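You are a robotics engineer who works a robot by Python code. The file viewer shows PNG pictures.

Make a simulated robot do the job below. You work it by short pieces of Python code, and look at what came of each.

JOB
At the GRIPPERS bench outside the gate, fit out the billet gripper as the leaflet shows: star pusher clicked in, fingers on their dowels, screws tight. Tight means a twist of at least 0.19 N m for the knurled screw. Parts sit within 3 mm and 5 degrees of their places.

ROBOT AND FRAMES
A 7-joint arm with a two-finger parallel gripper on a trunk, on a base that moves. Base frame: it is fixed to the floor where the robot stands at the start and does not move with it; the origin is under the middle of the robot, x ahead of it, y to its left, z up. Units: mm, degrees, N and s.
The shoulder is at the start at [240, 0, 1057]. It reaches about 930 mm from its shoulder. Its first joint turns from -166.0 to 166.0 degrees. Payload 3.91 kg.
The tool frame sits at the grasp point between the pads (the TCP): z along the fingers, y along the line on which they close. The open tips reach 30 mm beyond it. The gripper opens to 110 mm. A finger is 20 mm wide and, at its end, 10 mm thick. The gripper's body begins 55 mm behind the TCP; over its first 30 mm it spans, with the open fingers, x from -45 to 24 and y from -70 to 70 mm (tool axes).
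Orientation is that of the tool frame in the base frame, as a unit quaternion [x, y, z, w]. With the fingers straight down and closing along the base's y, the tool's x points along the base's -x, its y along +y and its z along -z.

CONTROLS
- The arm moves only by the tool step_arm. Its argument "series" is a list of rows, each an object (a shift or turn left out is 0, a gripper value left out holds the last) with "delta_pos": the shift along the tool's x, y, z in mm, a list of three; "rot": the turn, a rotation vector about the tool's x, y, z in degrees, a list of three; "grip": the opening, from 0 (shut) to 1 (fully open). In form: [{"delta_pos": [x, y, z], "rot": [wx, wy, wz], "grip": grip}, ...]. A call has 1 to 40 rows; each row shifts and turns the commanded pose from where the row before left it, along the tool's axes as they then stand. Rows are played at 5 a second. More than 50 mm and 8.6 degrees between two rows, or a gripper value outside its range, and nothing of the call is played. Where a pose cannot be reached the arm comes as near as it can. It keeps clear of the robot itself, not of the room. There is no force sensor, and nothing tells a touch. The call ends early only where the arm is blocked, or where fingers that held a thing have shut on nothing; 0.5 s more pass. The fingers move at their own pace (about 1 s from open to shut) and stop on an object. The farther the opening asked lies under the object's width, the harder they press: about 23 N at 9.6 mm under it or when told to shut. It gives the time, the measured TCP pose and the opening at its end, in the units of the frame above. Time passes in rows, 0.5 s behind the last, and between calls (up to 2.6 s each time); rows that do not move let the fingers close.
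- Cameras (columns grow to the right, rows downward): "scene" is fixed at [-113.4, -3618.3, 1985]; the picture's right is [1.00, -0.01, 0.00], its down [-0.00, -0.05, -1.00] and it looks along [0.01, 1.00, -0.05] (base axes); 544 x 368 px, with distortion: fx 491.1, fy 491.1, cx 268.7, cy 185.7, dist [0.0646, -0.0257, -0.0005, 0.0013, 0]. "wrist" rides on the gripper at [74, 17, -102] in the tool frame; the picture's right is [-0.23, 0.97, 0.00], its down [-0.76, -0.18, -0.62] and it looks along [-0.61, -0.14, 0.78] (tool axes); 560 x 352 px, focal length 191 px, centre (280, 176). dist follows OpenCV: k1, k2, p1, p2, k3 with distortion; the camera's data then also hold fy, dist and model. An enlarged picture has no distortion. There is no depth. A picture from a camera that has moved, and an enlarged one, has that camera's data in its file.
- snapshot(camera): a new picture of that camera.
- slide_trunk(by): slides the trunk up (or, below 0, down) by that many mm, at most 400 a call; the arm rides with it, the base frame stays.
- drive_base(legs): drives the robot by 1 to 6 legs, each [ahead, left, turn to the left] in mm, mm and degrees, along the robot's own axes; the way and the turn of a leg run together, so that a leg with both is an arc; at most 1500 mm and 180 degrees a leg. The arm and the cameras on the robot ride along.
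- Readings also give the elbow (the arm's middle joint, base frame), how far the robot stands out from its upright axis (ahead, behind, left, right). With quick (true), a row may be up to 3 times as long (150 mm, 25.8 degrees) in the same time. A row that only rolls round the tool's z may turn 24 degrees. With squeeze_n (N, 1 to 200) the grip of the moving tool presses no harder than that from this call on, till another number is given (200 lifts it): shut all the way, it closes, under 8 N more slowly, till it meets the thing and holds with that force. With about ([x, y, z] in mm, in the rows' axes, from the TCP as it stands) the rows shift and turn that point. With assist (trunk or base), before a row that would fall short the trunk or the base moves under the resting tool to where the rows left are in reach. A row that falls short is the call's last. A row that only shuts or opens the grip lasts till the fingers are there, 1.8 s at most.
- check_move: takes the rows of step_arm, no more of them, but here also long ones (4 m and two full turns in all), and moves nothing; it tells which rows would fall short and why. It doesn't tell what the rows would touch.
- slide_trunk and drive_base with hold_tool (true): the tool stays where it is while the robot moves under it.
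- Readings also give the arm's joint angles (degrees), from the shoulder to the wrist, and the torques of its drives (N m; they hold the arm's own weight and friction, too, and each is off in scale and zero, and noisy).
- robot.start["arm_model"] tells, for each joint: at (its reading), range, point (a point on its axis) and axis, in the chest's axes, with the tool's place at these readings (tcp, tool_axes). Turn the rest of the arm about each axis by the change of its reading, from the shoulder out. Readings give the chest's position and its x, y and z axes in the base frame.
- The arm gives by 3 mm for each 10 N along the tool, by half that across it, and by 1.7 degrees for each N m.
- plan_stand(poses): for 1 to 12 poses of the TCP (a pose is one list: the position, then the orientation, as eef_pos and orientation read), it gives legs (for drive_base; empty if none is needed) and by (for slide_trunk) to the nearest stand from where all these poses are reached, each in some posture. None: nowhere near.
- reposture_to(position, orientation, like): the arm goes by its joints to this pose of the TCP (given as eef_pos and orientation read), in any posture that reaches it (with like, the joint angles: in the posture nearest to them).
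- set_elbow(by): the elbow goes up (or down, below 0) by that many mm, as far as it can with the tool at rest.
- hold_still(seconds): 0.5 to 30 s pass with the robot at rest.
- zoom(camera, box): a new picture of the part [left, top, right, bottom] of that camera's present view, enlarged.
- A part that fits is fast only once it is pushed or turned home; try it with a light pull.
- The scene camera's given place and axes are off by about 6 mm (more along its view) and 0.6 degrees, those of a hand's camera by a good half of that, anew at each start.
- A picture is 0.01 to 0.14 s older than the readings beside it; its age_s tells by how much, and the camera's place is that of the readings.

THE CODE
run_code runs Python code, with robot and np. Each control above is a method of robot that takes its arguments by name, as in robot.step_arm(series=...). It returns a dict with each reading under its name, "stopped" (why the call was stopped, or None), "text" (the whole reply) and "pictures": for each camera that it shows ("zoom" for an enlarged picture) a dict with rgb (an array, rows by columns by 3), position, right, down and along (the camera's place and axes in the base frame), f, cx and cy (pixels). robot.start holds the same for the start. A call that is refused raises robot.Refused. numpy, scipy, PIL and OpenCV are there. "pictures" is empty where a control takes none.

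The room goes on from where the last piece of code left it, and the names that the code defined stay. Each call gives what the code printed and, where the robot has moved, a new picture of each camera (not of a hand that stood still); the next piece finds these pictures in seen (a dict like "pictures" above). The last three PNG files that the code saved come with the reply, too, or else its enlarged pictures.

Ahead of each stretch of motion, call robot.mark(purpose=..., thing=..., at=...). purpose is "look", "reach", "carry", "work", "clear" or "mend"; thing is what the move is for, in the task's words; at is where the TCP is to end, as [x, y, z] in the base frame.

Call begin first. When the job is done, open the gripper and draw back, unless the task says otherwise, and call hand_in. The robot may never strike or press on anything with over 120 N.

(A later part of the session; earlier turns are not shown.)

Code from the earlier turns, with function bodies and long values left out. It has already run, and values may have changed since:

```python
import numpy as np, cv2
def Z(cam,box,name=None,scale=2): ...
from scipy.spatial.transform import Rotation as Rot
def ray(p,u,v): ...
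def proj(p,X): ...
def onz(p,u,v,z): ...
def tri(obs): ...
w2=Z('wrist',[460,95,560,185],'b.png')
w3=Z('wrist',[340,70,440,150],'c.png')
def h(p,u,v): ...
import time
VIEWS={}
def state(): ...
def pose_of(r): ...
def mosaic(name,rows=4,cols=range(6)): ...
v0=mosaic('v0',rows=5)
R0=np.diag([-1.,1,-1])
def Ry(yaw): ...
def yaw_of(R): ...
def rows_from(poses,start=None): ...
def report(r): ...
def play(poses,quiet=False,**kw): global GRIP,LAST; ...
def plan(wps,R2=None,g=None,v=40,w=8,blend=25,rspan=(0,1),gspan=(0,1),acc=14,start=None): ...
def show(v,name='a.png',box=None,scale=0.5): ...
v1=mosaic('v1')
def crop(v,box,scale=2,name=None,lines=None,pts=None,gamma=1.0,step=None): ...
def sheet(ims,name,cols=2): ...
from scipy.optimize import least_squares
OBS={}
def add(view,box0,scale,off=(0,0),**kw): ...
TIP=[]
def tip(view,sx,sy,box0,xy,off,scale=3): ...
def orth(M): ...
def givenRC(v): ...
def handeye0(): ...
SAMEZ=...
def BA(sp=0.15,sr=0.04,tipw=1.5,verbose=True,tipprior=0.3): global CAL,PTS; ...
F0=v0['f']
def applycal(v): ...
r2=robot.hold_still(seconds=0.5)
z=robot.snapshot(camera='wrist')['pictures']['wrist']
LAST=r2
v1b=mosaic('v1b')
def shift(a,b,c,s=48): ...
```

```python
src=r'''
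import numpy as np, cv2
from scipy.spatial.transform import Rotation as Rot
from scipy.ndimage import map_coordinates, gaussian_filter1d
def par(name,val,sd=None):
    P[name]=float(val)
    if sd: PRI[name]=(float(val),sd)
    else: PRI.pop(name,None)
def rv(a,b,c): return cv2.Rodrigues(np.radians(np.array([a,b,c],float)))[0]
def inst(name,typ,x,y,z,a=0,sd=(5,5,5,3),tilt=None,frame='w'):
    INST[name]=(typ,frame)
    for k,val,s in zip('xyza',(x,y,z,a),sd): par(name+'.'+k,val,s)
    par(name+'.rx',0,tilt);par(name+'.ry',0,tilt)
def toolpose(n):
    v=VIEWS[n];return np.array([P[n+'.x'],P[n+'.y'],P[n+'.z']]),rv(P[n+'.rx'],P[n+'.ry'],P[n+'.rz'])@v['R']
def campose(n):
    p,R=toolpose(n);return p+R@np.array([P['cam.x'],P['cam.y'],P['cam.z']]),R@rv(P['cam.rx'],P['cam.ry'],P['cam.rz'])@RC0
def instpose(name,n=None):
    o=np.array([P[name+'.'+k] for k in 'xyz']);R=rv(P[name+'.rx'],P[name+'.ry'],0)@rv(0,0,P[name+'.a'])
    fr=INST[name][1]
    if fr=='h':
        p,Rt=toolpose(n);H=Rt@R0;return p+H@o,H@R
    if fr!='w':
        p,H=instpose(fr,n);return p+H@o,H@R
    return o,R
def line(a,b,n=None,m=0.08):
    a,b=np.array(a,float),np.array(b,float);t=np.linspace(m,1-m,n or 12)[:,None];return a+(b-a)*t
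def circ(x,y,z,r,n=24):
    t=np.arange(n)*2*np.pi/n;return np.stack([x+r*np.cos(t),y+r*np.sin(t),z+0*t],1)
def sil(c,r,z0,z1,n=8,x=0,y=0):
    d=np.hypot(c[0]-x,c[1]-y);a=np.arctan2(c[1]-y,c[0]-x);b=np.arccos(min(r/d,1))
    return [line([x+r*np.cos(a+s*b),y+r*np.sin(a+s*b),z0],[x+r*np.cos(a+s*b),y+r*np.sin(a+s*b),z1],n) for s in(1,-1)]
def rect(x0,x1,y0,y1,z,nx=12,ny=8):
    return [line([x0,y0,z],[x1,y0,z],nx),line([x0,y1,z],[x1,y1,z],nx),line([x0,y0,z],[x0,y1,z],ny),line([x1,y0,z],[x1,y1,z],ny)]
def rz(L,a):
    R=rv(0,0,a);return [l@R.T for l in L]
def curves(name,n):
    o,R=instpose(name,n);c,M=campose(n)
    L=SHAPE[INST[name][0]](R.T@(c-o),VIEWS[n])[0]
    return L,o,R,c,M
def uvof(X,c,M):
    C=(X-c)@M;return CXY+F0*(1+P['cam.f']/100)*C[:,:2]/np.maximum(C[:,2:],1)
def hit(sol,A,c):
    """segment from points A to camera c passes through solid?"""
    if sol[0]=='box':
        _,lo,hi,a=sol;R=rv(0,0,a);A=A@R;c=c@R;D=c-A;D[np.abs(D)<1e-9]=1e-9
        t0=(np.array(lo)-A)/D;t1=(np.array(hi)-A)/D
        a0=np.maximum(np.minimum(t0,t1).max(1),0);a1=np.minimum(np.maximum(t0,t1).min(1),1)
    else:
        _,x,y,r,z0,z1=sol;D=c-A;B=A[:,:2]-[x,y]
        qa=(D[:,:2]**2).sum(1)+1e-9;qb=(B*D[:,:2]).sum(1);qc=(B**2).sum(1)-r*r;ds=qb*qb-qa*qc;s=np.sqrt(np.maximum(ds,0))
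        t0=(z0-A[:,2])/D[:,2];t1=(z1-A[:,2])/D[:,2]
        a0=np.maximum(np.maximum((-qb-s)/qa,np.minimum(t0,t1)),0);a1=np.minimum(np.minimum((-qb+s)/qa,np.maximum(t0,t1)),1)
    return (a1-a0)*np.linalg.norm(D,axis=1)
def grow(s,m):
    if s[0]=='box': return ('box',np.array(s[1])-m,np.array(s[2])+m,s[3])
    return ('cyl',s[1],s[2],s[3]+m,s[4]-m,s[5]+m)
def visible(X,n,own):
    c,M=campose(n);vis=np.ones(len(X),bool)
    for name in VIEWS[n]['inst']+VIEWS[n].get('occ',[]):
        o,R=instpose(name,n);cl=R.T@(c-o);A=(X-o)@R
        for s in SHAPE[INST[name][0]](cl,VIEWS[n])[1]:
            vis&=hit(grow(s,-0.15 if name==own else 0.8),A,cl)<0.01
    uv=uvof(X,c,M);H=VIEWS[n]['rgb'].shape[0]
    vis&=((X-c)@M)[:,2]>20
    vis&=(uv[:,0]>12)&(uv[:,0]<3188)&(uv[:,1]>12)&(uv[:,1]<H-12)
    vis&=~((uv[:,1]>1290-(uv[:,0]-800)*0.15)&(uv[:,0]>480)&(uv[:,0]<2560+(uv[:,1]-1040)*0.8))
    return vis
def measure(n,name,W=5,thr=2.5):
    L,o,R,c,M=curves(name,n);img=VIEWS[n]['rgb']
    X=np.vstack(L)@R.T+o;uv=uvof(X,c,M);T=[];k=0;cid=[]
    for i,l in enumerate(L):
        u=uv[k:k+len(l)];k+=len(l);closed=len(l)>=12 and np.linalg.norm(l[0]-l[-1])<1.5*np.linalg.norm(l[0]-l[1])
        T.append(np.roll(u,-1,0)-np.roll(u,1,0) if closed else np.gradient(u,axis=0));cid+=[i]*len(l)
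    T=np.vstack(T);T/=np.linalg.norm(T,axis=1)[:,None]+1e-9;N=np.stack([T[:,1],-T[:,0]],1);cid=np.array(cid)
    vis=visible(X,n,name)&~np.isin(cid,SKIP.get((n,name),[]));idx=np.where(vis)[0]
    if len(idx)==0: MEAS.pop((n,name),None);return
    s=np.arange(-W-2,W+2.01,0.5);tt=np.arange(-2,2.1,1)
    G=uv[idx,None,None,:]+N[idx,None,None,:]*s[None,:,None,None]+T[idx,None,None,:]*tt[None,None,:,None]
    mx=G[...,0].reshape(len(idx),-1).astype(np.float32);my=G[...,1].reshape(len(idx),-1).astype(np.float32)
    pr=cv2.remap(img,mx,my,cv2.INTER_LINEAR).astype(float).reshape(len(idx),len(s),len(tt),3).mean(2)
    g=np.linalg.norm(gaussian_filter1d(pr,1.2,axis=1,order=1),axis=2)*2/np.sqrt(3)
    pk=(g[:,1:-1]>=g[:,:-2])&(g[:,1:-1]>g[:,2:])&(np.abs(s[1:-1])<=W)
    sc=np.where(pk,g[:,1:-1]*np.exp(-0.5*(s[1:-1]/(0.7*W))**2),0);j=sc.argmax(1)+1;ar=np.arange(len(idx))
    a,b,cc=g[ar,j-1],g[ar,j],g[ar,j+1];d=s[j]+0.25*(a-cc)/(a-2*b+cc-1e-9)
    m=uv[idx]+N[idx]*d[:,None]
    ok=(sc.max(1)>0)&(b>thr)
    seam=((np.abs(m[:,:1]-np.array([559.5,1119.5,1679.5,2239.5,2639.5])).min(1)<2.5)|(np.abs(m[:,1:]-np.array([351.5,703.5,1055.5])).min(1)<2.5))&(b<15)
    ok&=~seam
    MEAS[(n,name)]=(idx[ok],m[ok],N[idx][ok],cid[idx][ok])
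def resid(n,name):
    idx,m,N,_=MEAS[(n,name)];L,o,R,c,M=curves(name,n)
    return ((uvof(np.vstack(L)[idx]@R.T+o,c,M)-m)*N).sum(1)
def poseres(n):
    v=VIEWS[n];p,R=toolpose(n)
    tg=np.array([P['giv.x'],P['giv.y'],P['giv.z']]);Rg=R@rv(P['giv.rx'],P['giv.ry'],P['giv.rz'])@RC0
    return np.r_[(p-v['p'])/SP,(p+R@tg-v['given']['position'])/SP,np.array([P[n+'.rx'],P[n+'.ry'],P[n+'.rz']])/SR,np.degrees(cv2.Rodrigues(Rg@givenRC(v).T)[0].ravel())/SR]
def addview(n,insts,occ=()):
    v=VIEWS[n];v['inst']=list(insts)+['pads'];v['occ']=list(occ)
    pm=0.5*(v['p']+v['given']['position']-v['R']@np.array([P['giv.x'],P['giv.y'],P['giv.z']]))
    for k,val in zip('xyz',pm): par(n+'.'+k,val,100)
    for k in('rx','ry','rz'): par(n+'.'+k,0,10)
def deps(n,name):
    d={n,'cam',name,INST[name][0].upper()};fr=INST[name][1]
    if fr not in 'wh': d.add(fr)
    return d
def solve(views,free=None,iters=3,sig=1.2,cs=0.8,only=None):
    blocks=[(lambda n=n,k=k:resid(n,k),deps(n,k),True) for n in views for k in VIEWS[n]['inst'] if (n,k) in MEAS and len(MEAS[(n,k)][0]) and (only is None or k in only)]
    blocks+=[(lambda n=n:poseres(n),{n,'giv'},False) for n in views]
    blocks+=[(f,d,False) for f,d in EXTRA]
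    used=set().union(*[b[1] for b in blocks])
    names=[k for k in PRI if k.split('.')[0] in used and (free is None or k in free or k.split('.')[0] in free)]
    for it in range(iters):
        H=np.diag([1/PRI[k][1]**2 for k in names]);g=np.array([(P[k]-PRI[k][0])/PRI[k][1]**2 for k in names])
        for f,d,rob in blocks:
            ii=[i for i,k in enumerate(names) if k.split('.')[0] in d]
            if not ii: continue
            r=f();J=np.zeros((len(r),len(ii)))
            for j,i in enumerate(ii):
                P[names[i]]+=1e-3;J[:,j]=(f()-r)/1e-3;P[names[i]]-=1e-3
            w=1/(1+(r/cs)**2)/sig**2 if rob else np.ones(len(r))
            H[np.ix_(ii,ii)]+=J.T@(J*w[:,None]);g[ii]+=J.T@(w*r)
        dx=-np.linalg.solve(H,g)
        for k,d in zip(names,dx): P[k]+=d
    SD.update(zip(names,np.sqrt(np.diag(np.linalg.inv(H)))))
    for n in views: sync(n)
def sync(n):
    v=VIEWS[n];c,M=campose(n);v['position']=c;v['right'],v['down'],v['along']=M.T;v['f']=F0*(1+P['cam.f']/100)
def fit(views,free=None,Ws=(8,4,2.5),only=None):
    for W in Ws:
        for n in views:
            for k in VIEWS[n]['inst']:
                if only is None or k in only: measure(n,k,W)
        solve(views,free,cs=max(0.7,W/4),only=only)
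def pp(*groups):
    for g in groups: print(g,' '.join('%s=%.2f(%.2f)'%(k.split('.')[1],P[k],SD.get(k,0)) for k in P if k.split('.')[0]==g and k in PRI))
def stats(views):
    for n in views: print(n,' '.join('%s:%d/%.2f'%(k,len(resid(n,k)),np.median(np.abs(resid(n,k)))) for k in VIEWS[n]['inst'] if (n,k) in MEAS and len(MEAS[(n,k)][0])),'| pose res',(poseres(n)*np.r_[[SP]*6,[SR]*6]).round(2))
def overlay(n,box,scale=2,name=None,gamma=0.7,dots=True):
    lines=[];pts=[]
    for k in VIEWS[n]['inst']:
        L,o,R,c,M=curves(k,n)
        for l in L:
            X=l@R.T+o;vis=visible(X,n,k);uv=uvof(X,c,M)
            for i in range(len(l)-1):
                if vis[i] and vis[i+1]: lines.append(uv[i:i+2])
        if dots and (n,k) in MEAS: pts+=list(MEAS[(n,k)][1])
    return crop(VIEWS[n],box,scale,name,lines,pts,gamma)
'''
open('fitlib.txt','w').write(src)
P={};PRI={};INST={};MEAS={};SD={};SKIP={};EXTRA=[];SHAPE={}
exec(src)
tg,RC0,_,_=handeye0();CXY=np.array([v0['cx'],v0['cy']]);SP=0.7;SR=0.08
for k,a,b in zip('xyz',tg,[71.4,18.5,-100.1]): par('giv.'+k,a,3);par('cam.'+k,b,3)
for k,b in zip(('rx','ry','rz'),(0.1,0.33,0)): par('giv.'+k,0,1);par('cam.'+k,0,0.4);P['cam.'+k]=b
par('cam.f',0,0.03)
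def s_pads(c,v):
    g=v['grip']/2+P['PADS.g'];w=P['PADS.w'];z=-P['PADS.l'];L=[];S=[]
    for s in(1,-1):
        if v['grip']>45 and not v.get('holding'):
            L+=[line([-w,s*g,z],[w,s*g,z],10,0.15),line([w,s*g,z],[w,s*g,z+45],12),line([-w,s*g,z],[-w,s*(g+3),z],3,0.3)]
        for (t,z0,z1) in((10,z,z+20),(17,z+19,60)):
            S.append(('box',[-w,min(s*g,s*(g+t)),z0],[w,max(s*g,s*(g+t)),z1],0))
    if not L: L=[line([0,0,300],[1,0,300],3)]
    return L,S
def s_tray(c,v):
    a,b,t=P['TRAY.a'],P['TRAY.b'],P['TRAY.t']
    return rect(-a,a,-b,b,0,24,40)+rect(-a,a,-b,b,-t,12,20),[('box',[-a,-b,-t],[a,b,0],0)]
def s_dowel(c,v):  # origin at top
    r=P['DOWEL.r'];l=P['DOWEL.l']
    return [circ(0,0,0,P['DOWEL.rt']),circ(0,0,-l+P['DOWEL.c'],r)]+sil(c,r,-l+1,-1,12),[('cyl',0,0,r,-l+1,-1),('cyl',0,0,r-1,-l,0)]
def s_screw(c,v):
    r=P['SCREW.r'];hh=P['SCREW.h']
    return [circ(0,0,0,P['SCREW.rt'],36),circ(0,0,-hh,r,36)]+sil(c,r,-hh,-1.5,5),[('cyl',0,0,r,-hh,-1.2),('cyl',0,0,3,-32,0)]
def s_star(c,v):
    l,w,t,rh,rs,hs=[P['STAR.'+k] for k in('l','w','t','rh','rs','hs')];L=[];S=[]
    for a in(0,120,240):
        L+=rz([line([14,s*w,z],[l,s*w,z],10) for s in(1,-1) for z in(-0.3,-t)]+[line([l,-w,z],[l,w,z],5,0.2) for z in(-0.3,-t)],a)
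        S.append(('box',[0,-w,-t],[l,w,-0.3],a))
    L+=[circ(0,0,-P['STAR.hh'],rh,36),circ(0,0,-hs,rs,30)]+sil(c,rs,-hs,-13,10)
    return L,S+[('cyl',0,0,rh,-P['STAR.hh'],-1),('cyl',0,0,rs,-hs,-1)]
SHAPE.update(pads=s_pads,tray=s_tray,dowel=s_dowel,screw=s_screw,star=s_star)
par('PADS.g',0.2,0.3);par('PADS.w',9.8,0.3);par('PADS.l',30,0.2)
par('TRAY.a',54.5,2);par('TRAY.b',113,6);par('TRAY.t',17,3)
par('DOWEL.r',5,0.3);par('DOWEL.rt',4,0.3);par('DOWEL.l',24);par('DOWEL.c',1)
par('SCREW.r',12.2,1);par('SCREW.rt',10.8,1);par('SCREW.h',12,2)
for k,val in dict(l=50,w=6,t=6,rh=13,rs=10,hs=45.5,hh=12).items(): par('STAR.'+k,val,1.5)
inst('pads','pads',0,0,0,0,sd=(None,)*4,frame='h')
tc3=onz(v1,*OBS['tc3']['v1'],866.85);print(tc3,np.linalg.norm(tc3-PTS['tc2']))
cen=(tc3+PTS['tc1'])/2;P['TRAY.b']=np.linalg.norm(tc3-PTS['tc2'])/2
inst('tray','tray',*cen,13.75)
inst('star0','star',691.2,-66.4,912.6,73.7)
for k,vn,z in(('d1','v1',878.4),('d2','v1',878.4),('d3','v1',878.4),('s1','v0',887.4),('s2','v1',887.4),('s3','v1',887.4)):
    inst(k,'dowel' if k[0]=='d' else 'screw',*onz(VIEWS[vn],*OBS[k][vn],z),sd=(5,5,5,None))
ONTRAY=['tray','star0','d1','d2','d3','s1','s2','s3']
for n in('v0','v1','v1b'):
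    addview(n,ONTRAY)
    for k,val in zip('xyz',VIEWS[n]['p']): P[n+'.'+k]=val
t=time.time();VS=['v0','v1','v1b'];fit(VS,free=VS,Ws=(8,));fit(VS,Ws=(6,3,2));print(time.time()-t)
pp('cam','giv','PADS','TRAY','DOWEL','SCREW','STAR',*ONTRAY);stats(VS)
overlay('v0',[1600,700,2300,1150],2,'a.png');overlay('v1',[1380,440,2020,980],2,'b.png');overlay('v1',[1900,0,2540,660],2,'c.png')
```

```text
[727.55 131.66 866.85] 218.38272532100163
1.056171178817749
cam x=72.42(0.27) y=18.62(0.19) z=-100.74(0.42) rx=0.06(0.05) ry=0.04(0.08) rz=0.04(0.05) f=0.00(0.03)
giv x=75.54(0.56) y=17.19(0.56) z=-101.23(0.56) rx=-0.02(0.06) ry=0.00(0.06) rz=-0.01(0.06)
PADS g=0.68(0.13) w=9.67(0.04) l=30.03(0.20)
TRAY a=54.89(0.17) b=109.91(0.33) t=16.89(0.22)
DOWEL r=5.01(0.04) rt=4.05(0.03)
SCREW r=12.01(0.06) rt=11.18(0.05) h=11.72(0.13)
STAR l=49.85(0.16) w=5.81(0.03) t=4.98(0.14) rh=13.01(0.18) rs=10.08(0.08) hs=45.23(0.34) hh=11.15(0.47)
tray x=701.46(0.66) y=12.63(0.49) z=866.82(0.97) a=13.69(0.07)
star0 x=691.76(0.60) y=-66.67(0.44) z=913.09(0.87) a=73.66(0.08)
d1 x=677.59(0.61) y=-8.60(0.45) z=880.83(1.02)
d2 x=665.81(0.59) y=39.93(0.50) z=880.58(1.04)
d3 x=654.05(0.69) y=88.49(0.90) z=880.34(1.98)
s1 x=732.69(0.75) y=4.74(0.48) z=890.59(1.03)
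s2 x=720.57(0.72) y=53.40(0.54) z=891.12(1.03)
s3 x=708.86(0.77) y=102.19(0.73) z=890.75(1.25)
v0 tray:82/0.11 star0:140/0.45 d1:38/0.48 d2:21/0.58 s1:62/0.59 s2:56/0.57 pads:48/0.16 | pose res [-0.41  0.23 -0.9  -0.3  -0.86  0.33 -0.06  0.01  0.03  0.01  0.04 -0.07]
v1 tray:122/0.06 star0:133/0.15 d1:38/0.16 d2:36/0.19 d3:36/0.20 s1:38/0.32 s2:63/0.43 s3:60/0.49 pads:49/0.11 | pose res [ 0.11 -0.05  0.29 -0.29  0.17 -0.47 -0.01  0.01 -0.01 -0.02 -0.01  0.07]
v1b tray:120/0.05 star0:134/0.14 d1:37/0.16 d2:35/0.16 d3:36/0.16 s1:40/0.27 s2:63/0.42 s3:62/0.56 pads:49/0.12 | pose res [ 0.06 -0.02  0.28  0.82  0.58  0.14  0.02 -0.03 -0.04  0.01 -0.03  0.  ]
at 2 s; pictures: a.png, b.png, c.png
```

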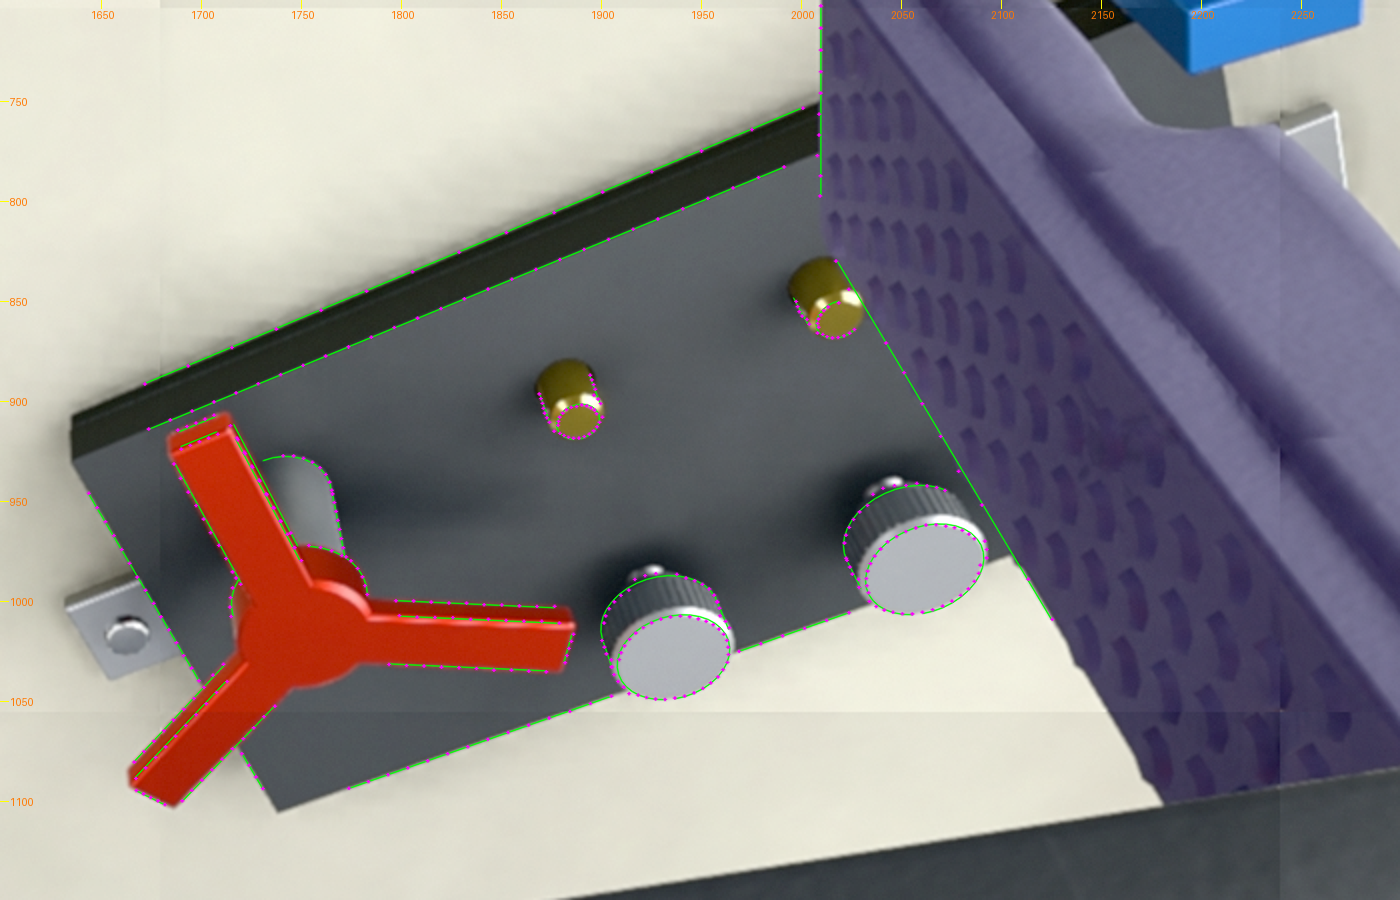

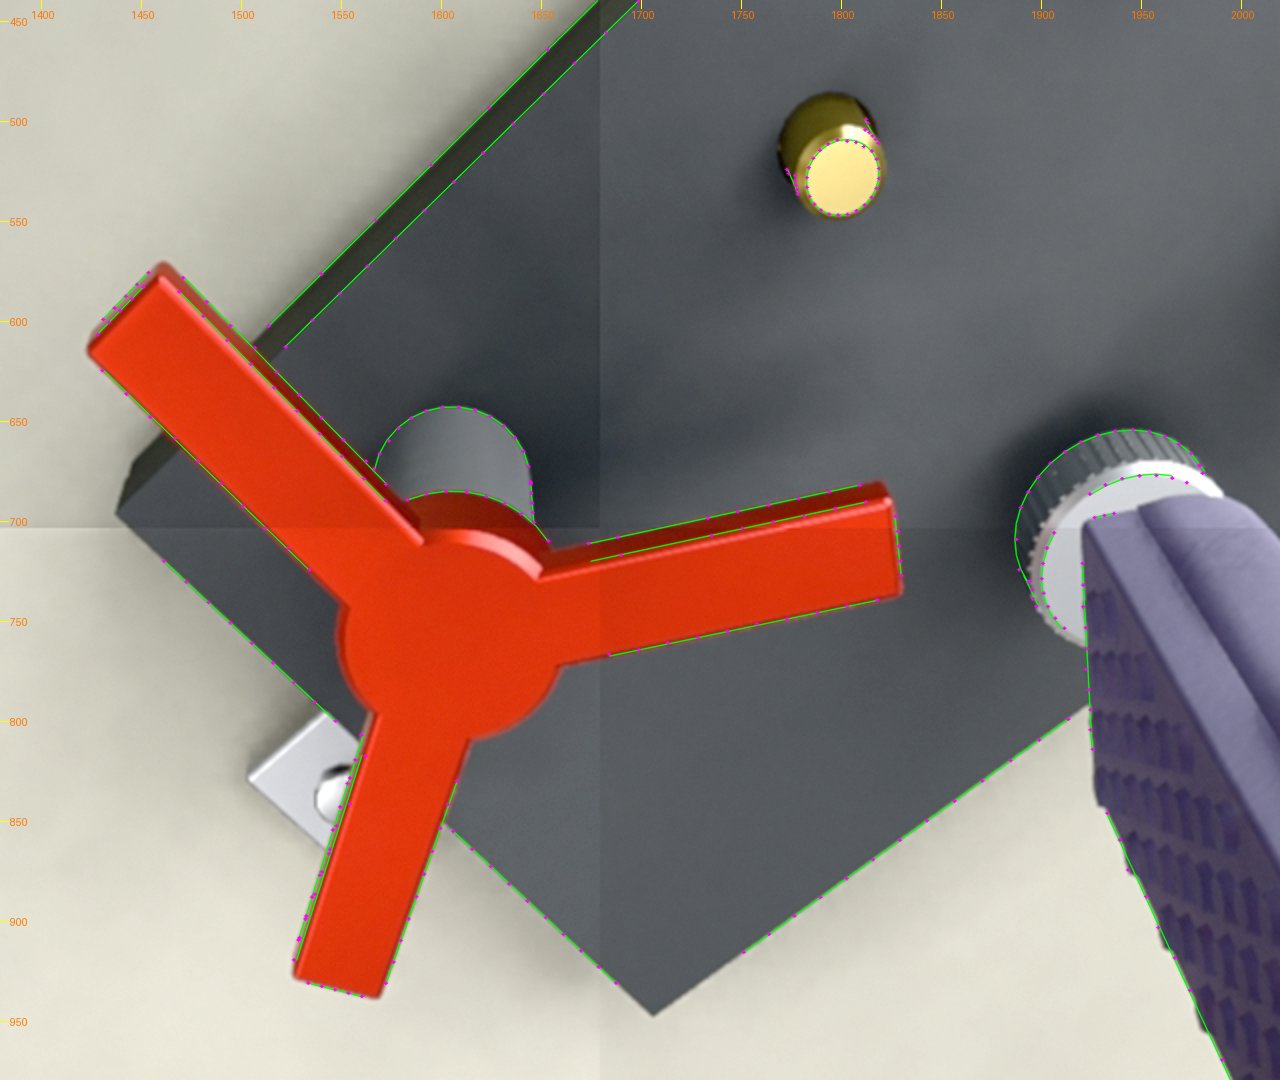

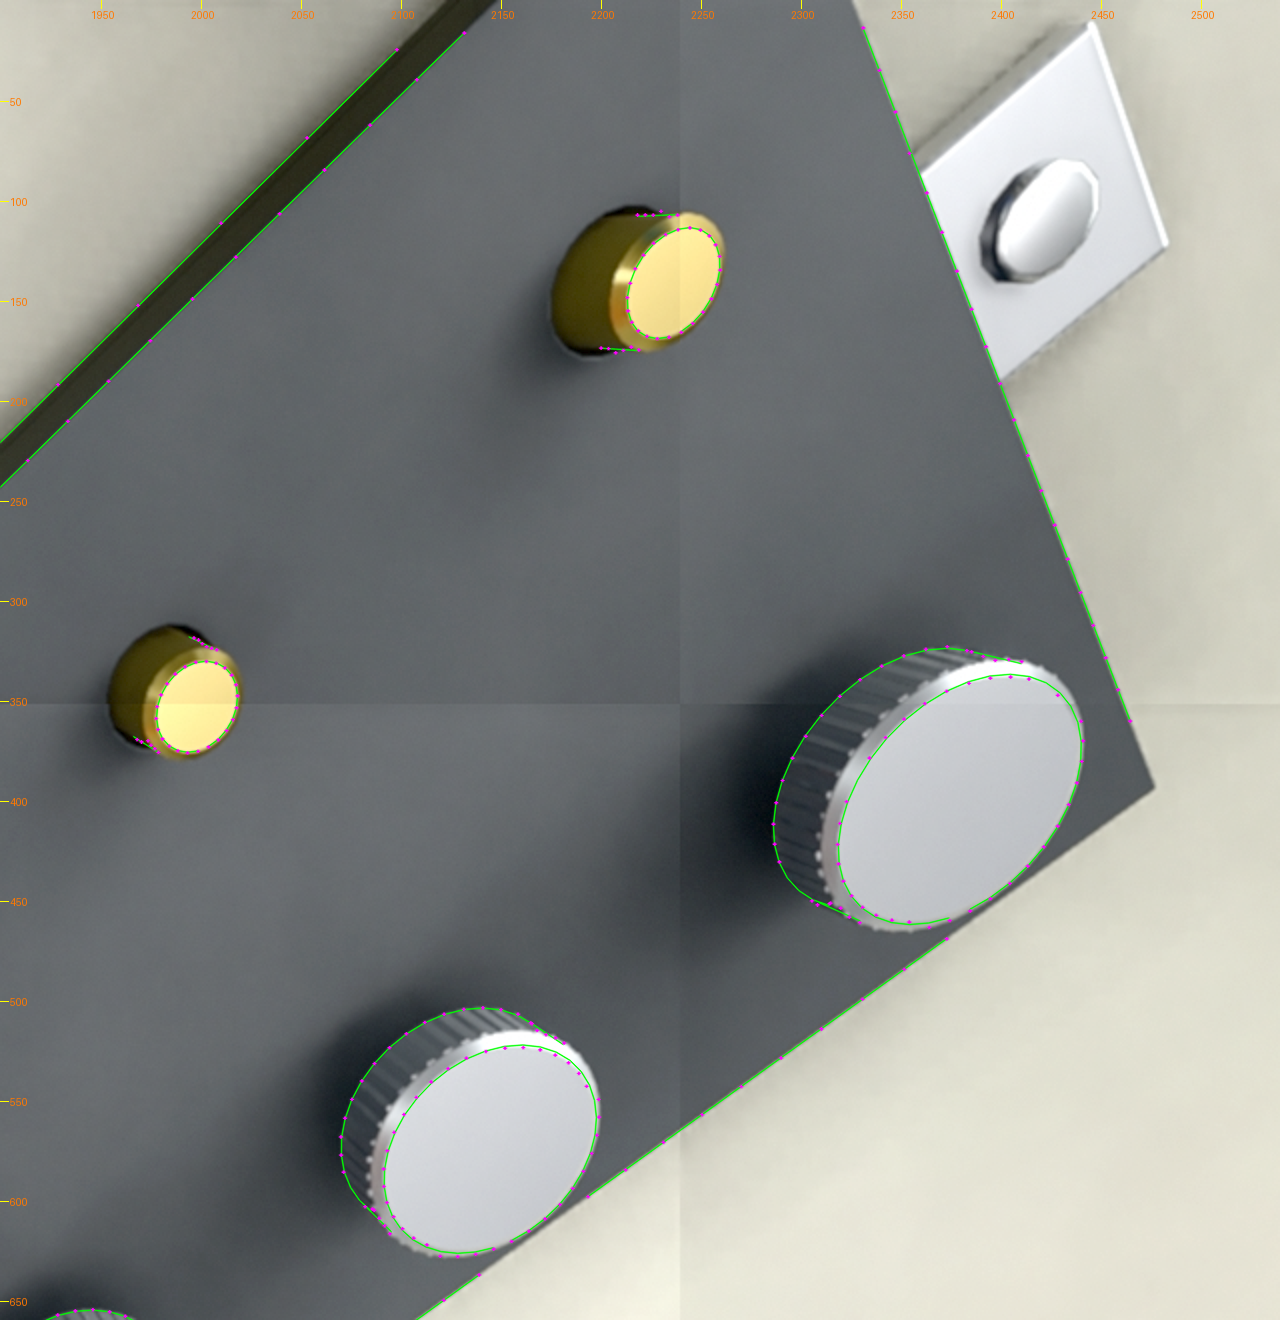

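```python
par('TRAY.a',55,0.05);par('TRAY.b',110,0.05);SP=0.5;SR=0.05
fit(VS,Ws=(2,))
def cv(w,u,v):
    _,u,v=h(w,u,v);return (u+0.5-w['cx'])/w['f']*F0+CXY[0],(v+0.5-w['cy'])/w['f']*F0+CXY[1]
zj=925
for k,uv,z in [('Aout',(503,366),zj),('Ain',(616,371),zj),('Bin',(753,520),zj),('Bout',(730,597),zj),('Cin',(1037,231),zj),('Bc1',(708,463),zj),('Bc2',(843,422),zj),('Bc3',(783,608),zj),('Bc4',(661,642),zj),('Bb1',(659,435),zj-14),('Bb2',(789,395),zj-14),('Cc1',(875,288),zj),('Cc2',(918,345),zj),('rim',(335,500),zj-14),('rim2',(500,622),zj-14),('rim3',(780,50),zj-14),('bolt',(264,140),858),('bolt2',(245,515),858)]:
    print(k,onz(v0,*cv(w2,*uv),z))
for k,uv,z in [('out',(472,201),862),('in',(475,319),862),('c1',(406,169),862),('c2',(537,127),862),('b1',(387,158),850),('b2',(513,114),850),('b3',(400,409),850),('u1',(416,387),862),('u2',(537,347),862),('t1',(509,470),910),('t2',(641,429),910),('t3',(641,480),910),('t4',(510,519),910)]:
    print(k,onz(v0,*cv(w3,*uv),z))
pp('cam',*ONTRAY)
```

```text
Aout [668.93 249.07 925.  ]
Ain [676.21 274.67 925.  ]
Bin [730.32 325.86 925.  ]
Bout [756.15 332.16 925.  ]
Cin [658.48 347.11 925.  ]
Bc1 [709.1  307.12 925.  ]
Bc2 [703.4  332.29 925.  ]
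Bc3 [763.26 347.12 925.  ]
Bc4 [768.95 321.99 925.  ]
Bb1 [710.06 308.3  911.  ]
Bb2 [704.45 333.55 911.  ]
Cc1 [665.89 320.74 925.  ]
Cc2 [684.17 337.87 925.  ]
rim [713.17 237.25 911.  ]
rim2 [766.87 293.97 911.  ]
rim3 [610.48 289.32 911.  ]
bolt [636.83 232.69 858.  ]
bolt2 [760.42 262.36 858.  ]
out [564.33  92.47 862.  ]
in [589.97  95.23 862.  ]
c1 [554.68  78.71 862.  ]
c2 [552.39 104.05 862.  ]
b1 [555.65  79.23 850.  ]
b2 [552.7  104.29 850.  ]
b3 [613.    85.26 850.  ]
u1 [602.71  83.79 862.  ]
u2 [599.44 109.   862.  ]
t1 [601.62  84.09 910.  ]
t2 [598.62 108.49 910.  ]
t3 [609.84 110.05 910.  ]
t4 [612.67  85.34 910.  ]
cam x=72.43(0.25) y=18.66(0.17) z=-100.77(0.42) rx=0.06(0.05) ry=0.04(0.07) rz=0.06(0.05) f=0.00(0.03)
tray x=701.59(0.40) y=12.70(0.37) z=866.64(0.53) a=13.68(0.06)
star0 x=691.85(0.39) y=-66.66(0.34) z=913.01(0.57) a=73.65(0.06)
d1 x=677.66(0.42) y=-8.56(0.34) z=880.74(0.71)
d2 x=665.89(0.42) y=40.01(0.36) z=880.49(0.74)
d3 x=654.15(0.57) y=88.61(0.79) z=880.22(1.87)
s1 x=732.59(0.46) y=4.74(0.36) z=890.81(0.69)
s2 x=720.55(0.46) y=53.38(0.37) z=891.26(0.70)
s3 x=708.56(0.56) y=101.85(0.53) z=891.62(1.02)
at 2 s; pictures: none, as the robot has not moved
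```

```python
def s_chuck(c,v):  # origin: centre, at the jaws' top plane
    r0,r1,w,hj,rd,rs,R,hb,Rb=[P['CHUCK.'+k] for k in('r0','r1','w','hj','rd','rs','R','hb','Rb')];L=[];S=[]
    for a in(0,120,240):
        L+=rz(rect(r0,r1,-w,w,-P['CHUCK.ce'],14,7)+rect(r0,r1,-w,w,-hj,14,7)+[line([x,y,-hj],[x,y,0],5,0.2) for x in(r0,r1) for y in(-w,w)]+[circ(rd,0,-P['CHUCK.cd'],P['CHUCK.hd'],20),circ(rs,0,-P['CHUCK.cd'],P['CHUCK.hs'],16)],a)
        S.append(('box',[r0,-w,-hj],[r1,w,-max(P['CHUCK.ce'],P['CHUCK.cd'])],a))
    L+=[circ(0,0,-hj-P['CHUCK.cd'],P['CHUCK.hc'],24),circ(0,0,-hj-P['CHUCK.cr'],R,90),circ(0,0,-hb,Rb,90)]
    S+=[('cyl',0,0,R,-60,-hj-1.5),('cyl',0,0,Rb,-hb,-hb+8)]
    return L,S
def s_finger(c,v): # origin: dowel hole, top of the foot; +x toward the screw hole
    x0,x1,xu,w,t,hu,ds=[P['FINGER.'+k] for k in('x0','x1','xu','w','t','hu','ds')];e=-P['FINGER.ce'];cd=-P['FINGER.cd']
    L=[line([xu,s*w,e],[x1,s*w,e],12) for s in(1,-1)]+[line([x1,-w,e],[x1,w,e],7)]+rect(x0,x1,-w,w,-t,12,7)+rect(x0,xu,-w,w,hu,4,7)
    L+=[line([xu,s*w,0],[xu,s*w,hu],10) for s in(1,-1)]+[line([x0,s*w,-t],[x0,s*w,hu-20],10) for s in(1,-1)]+[line([x1,s*w,-t],[x1,s*w,0],4,0.2) for s in(1,-1)]
    L+=[circ(0,0,cd,P['FINGER.hd'],20),circ(ds,0,cd,P['FINGER.hs'],20)]
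    return L,[('box',[x0,-w,-t],[x1,w,min(e,cd)],0),('box',[x0,-w,-t],[xu,w,hu],0)]
SHAPE.update(chuck=s_chuck,finger=s_finger)
for k,(val,sd) in dict(r0=(22,2),r1=(84,2),w=(13,1),hj=(14,1),rd=(47,2),rs=(73,2),R=(85,2),hb=(75,3),Rb=(103,3),hd=(5.3,.5),hs=(4.2,.5),hc=(7,1),ce=(0.2,.2),cd=(0.3,.3),cr=(0.7,.5)).items(): par('CHUCK.'+k,val,sd)
for k,(val,sd) in dict(x0=(-22,2),x1=(37,2),xu=(-11,2),w=(12.7,1),t=(11,1.5),hu=(49,2),ds=(26,1),hd=(5.3,.5),hs=(4.5,.5),ce=(0.2,.2),cd=(0.3,.3)).items(): par('FINGER.'+k,val,sd)
inst('chuck','chuck',688.3,315.9,925,13.7)
inst('f1','finger',590,95.2,862,186.1)
v0['inst']+=['chuck','f1']
fit(['v0'],free=['chuck','f1'],Ws=(14,10),only=['chuck','f1'])
fit(['v0'],free=['chuck','f1','CHUCK','FINGER'],Ws=(10,6,3),only=['chuck','f1'])
pp('chuck','f1','CHUCK','FINGER')
overlay('v0',[2400,380,3200,1040],1.7,'a.png');overlay('v0',[2050,450,2350,760],3,'b.png')
```

```text
chuck x=691.21(1.87) y=320.16(2.69) z=921.56(2.19) a=13.63(0.04)
f1 x=590.23(1.67) y=95.61(1.61) z=861.10(3.77) a=186.17(0.19)
CHUCK r0=18.84(0.15) r1=81.81(0.59) w=13.19(0.10) hj=14.38(0.18) rd=43.54(0.32) rs=70.38(0.51) R=84.05(0.59) hb=78.66(0.63) Rb=101.70(0.74) hd=5.27(0.07) hs=3.99(0.09) hc=7.36(0.17) ce=0.21(0.15) cd=0.05(0.15) cr=1.00(0.11)
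FINGER x0=-22.22(0.38) x1=36.42(0.41) xu=-10.97(0.26) w=12.75(0.14) t=12.09(0.38) hu=47.18(0.61) ds=25.92(0.31) hd=5.39(0.11) hs=4.53(0.10) ce=0.31(0.18) cd=-0.04(0.23)
at 2 s; pictures: a.png, b.png
```

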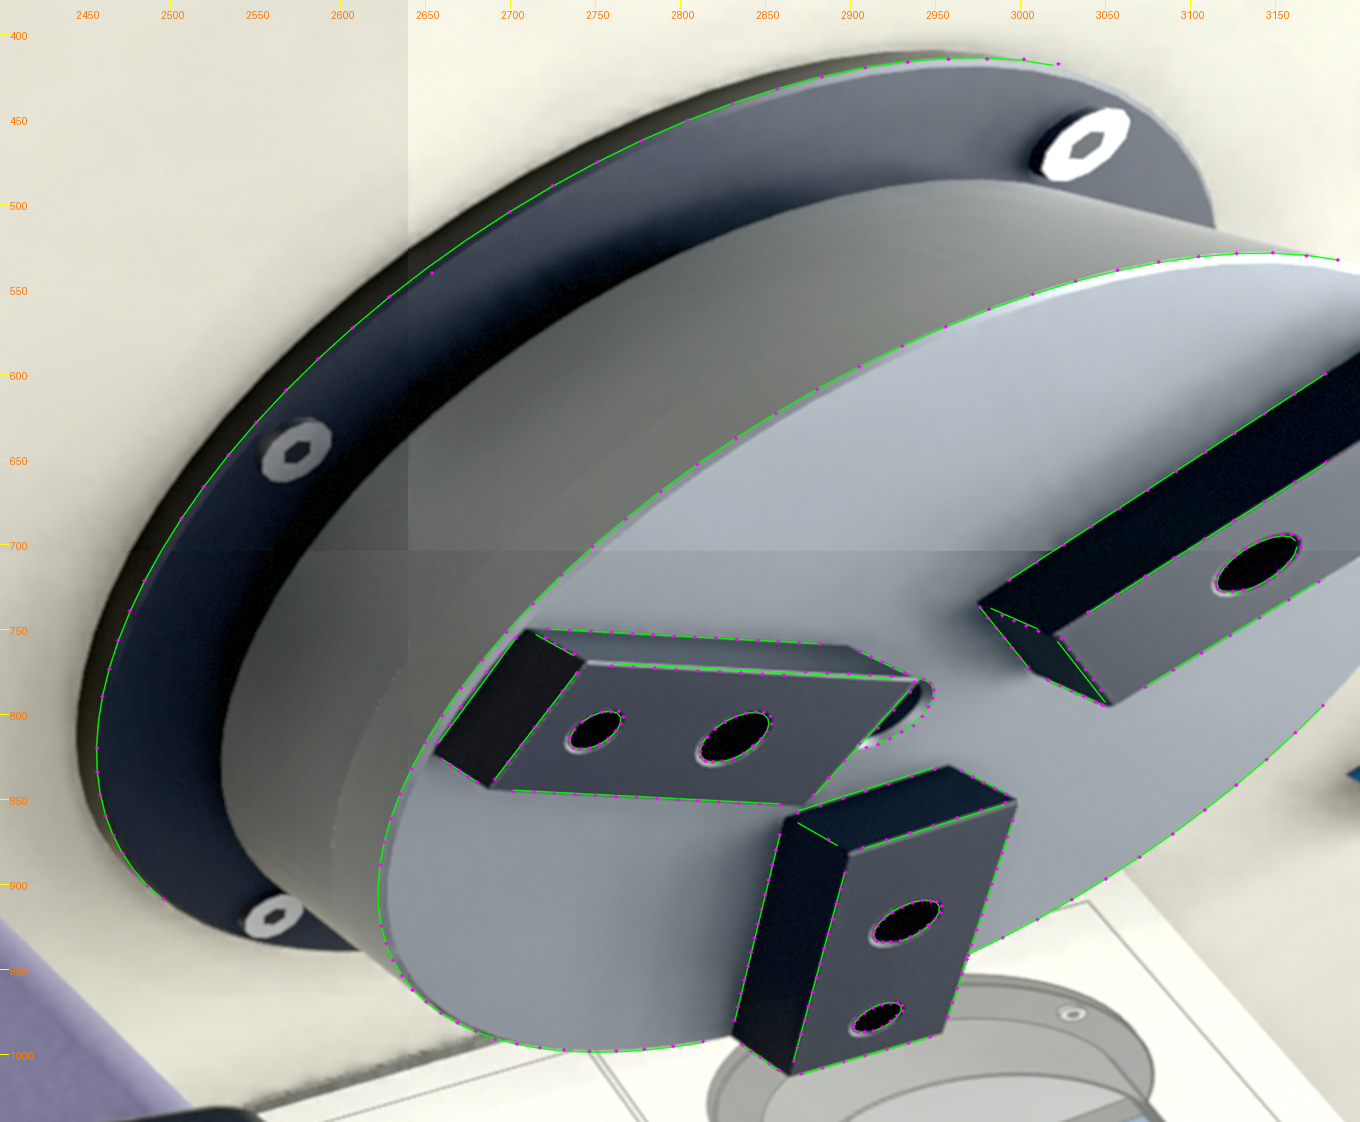

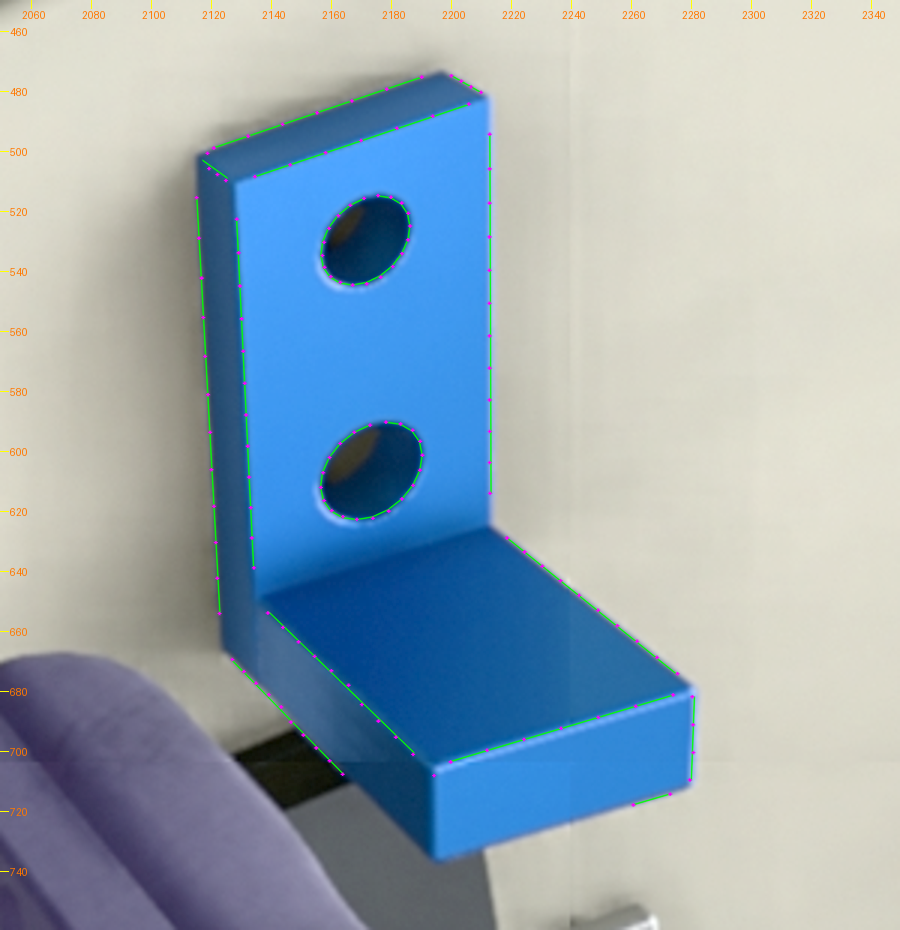

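```python
OFF=np.zeros(3);ROFF=np.eye(3)
def setoff(n,rot=True):
    global OFF,ROFF
    p,R=toolpose(n);c=VIEWS[n]['cmd'];OFF=p-c[0]
    if rot: ROFF=R@c[1].T
    print(n,'true',p,'yaw %.2f'%yaw_of(R),'tilt',Rot.from_matrix(R@Ry(yaw_of(R)).T).as_rotvec(degrees=True)[:2],'OFF',OFF,Rot.from_matrix(R@c[1].T).as_rotvec(degrees=True))
def C(p): return np.array(p,float)-OFF
def CR(yaw): return ROFF.T@Ry(yaw)
def pos(k): return instpose(k)[0]
def dirv(a): return np.array([np.cos(np.radians(a)),np.sin(np.radians(a)),0])
def look(n,insts,occ=(),free=(),Ws=(10,5,2.5),rows=4):
    mosaic(n,rows=rows);addview(n,insts,occ);fit([n],free=[n]+list(free),Ws=Ws);stats([n])
    if n not in VS: VS.append(n)
setoff('v1b')
g=pos('star0')+18.5*dirv(73.65)+[0,0,19]
robot.mark(purpose='reach',thing='star pusher',at=g.round(1).tolist())
r=play(plan([C(g+[0,0,45]),C(g)],CR(-16.35),v=30,acc=10,rspan=(0,0.5)))
look('v2',ONTRAY);setoff('v2');print(g)
overlay('v2',[900,0,2900,1200],0.7,'a.png',dots=False)
```

```text
v1b true [ 660.09  -51.6  1038.73] yaw -16.13 tilt [ 0.01 -0.14] OFF [ 0.09  0.4  -1.27] [ 0.01 -0.14  0.27]
t 4.0 stop None pos [696.1 -47.4 932.2] err [-0.86  1.91 -1.08] rot err [-0.07  0.1   0.06] yaw -16.6 w 88.0
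  q [-50.0, 96.9, 82.8, 110.9, 80.8, 94.3, 135.0] tau [-0.03, 23.04, -9.32, -1.58, -0.07, -0.03, -0.03] elbow [495.8, 247.5, 1108.6] chest [140.4, 0.1, 1057.9]
v2 tray:73/0.45 star0:139/0.50 d1:34/0.62 d2:38/0.59 s1:2/0.24 s2:62/0.76 s3:43/1.07 pads:49/0.36 | pose res [ 0.33 -1.27 -0.52 -0.43 -0.71  0.13  0.1  -0.02 -0.08 -0.    0.08  0.12]
v2 true [696.43 -48.67 931.68] yaw -16.63 tilt [0.02 0.22] OFF [-0.53  0.63 -1.6 ] [ 0.03  0.08 -0.01]
[697.06 -48.91 932.01]
at 4 s; pictures: scene, wrist, a.png
```

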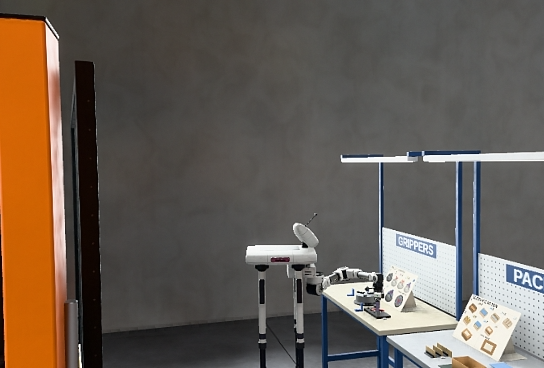

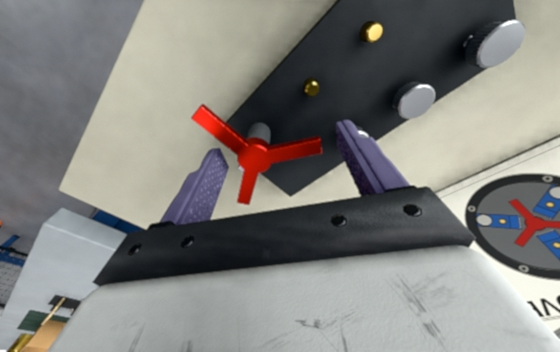

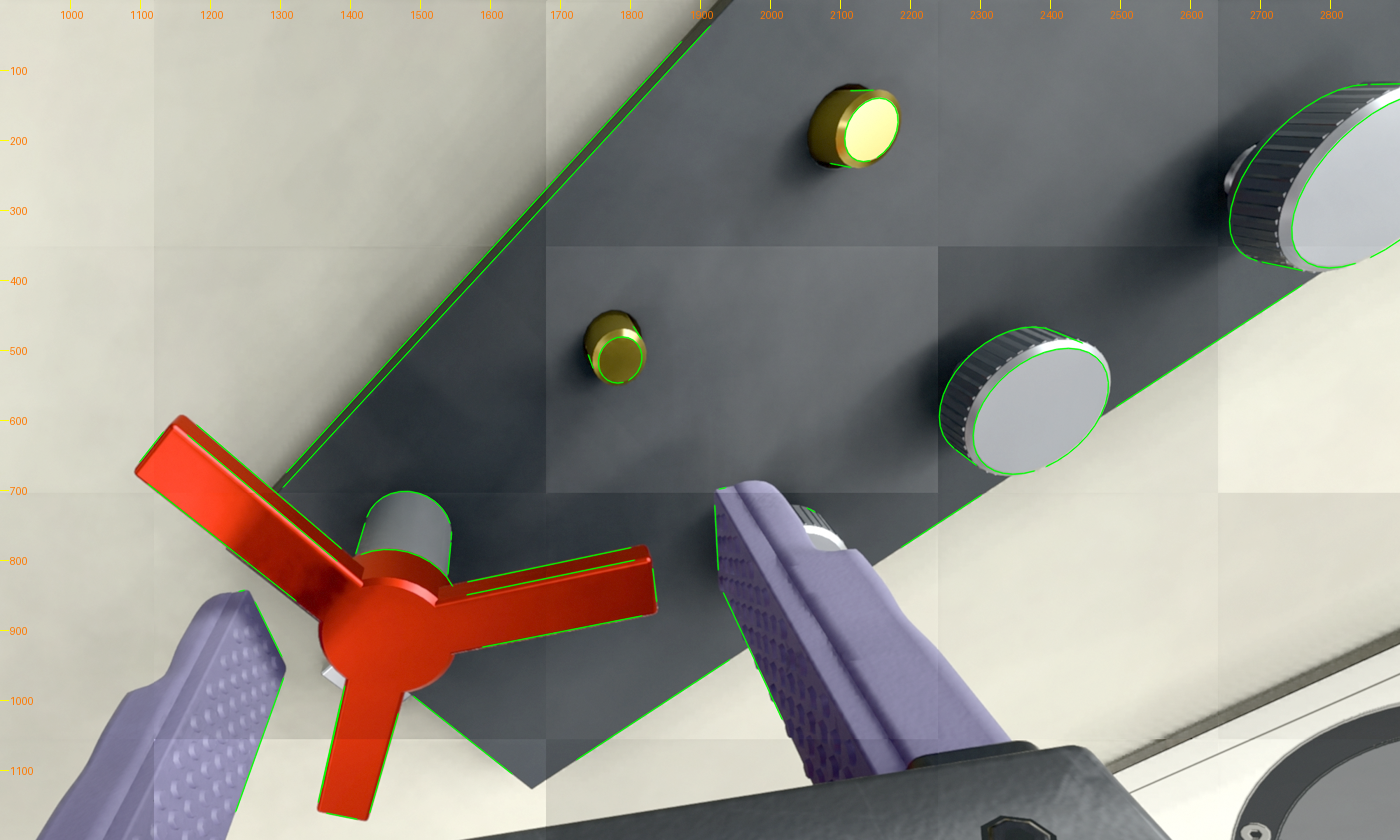

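```python
fit(VS,Ws=(3,2));pp('cam','PADS','STAR','SCREW',*ONTRAY);stats(VS);setoff('v2')
g=pos('star0')+18.5*dirv(73.65)+[0,0,19];print(g)
ROFF=np.eye(3)
r=play([(C(g),CR(-16.4),70/110),(C(g),CR(-16.4),50/110),(C(g),CR(-16.4),50/110)])
mosaic('v3');VIEWS['v3']['holding']=True
ONTRAY.remove('star0')
addview('v3',ONTRAY,occ=['star0']);fit(['v3'],free=['v3']);VS.append('v3');setoff('v3')
def tohand(k,new,n,sd=(1,1,0.5,2),tilt=2):
    o,R=instpose(k);p,Rt=toolpose(n);H=Rt@R0;o=H.T@(o-p);Rl=H.T@R
    a=np.degrees(np.arctan2(Rl[1,0],Rl[0,0]));inst(new,INST[k][0],*o,a,sd=sd,tilt=tilt,frame='h')
    e=Rot.from_matrix(Rl@rv(0,0,-a)).as_rotvec(degrees=True);par(new+'.rx',e[0],tilt);par(new+'.ry',e[1],tilt)
    pp(new)
tohand('star0','starH','v3')
VIEWS['v3']['occ']=[];VIEWS['v3']['inst'].append('starH');fit(['v3'],free=['v3','starH']);pp('starH');stats(['v3'])
overlay('v3',[1000,400,2200,1200],1.1,'a.png',dots=False)
```

```text
cam x=72.38(0.22) y=18.57(0.13) z=-100.80(0.40) rx=0.03(0.03) ry=0.06(0.04) rz=0.04(0.04) f=0.00(0.03)
PADS g=0.69(0.12) w=9.67(0.04) l=30.03(0.20)
STAR l=49.90(0.06) w=5.86(0.02) t=5.02(0.09) rh=12.98(0.16) rs=10.06(0.04) hs=45.42(0.20) hh=11.40(0.38)
SCREW r=12.05(0.03) rt=11.07(0.02) h=11.29(0.09)
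tray x=701.41(0.33) y=13.09(0.29) z=866.85(0.48) a=13.71(0.05)
star0 x=691.77(0.32) y=-66.33(0.28) z=913.11(0.50) a=73.72(0.05)
d1 x=677.65(0.35) y=-8.18(0.27) z=880.50(0.63)
d2 x=665.74(0.33) y=40.39(0.29) z=880.51(0.56)
d3 x=653.85(0.48) y=88.85(0.68) z=880.74(1.63)
s1 x=732.29(0.39) y=5.09(0.29) z=891.11(0.60)
s2 x=720.46(0.36) y=53.81(0.30) z=891.05(0.54)
s3 x=708.58(0.36) y=102.46(0.32) z=891.11(0.52)
v0 tray:82/0.20 star0:140/0.41 d1:38/0.38 d2:22/0.50 s1:63/0.30 s2:54/0.33 pads:47/0.20 chuck:397/0.24 f1:141/0.15 | pose res [-0.5   0.35 -0.7  -0.2  -0.83  0.3  -0.07  0.01  0.07  0.02  0.02 -0.08]
v1 tray:122/0.06 star0:133/0.25 d1:38/0.21 d2:38/0.19 d3:38/0.25 s1:37/0.30 s2:62/0.42 s3:59/0.54 pads:49/0.11 | pose res [ 0.03  0.26  0.52 -0.2   0.34 -0.45 -0.01  0.02  0.01 -0.01 -0.03  0.04]
v1b tray:121/0.06 star0:134/0.25 d1:37/0.19 d2:38/0.18 d3:38/0.16 s1:41/0.30 s2:63/0.44 s3:61/0.59 pads:49/0.11 | pose res [-0.01  0.31  0.5   0.93  0.77  0.16  0.01 -0.03 -0.01  0.02 -0.05 -0.02]
v2 tray:76/0.30 star0:140/0.22 d1:34/0.50 d2:38/0.23 s1:2/0.44 s2:62/0.62 s3:47/0.81 pads:49/0.28 | pose res [ 0.24 -0.9  -0.47 -0.32 -0.35 -0.    0.04 -0.01 -0.08 -0.04  0.06  0.07]
v2 true [696.34 -48.3  931.73] yaw -16.63 tilt [-0.04  0.23] OFF [-0.62  1.01 -1.55] [-0.03  0.09 -0.01]
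[696.98 -48.58 932.11]
t 4.9 stop None pos [696.8 -48.2 932.7] err [-0.8   1.39 -0.96] rot err [0.03 0.23 0.3 ] yaw -16.1 w 62.3
  q [-49.8, 97.0, 82.7, 110.6, 80.7, 94.4, 134.5] tau [-0.16, 22.21, -9.28, -1.69, 0.08, -0.06, 0.04] elbow [498.1, 248.4, 1105.1] chest [140.4, 0.1, 1057.9]
v3 true [697.14 -49.59 932.55] yaw -16.12 tilt [0.01 0.17] OFF [-0.46  0.   -1.1 ] [0.01 0.17 0.28]
starH x=-0.45(0.00) y=-17.57(0.00) z=-19.46(0.00) a=89.84(0.00) rx=0.04(0.00) ry=-0.17(0.00)
starH x=-0.12(0.07) y=-18.60(0.07) z=-19.56(0.14) a=89.99(0.05) rx=0.42(0.11) ry=-0.22(0.13)
v3 tray:75/0.33 d1:36/0.48 d2:38/0.24 s1:34/0.35 s2:61/0.57 s3:59/0.77 starH:107/0.22 | pose res [ 0.34 -1.39 -0.15 -0.36  0.66 -0.52 -0.02 -0.06 -0.02 -0.01  0.11 -0.02]
at 5 s; pictures: scene, wrist, a.png
```

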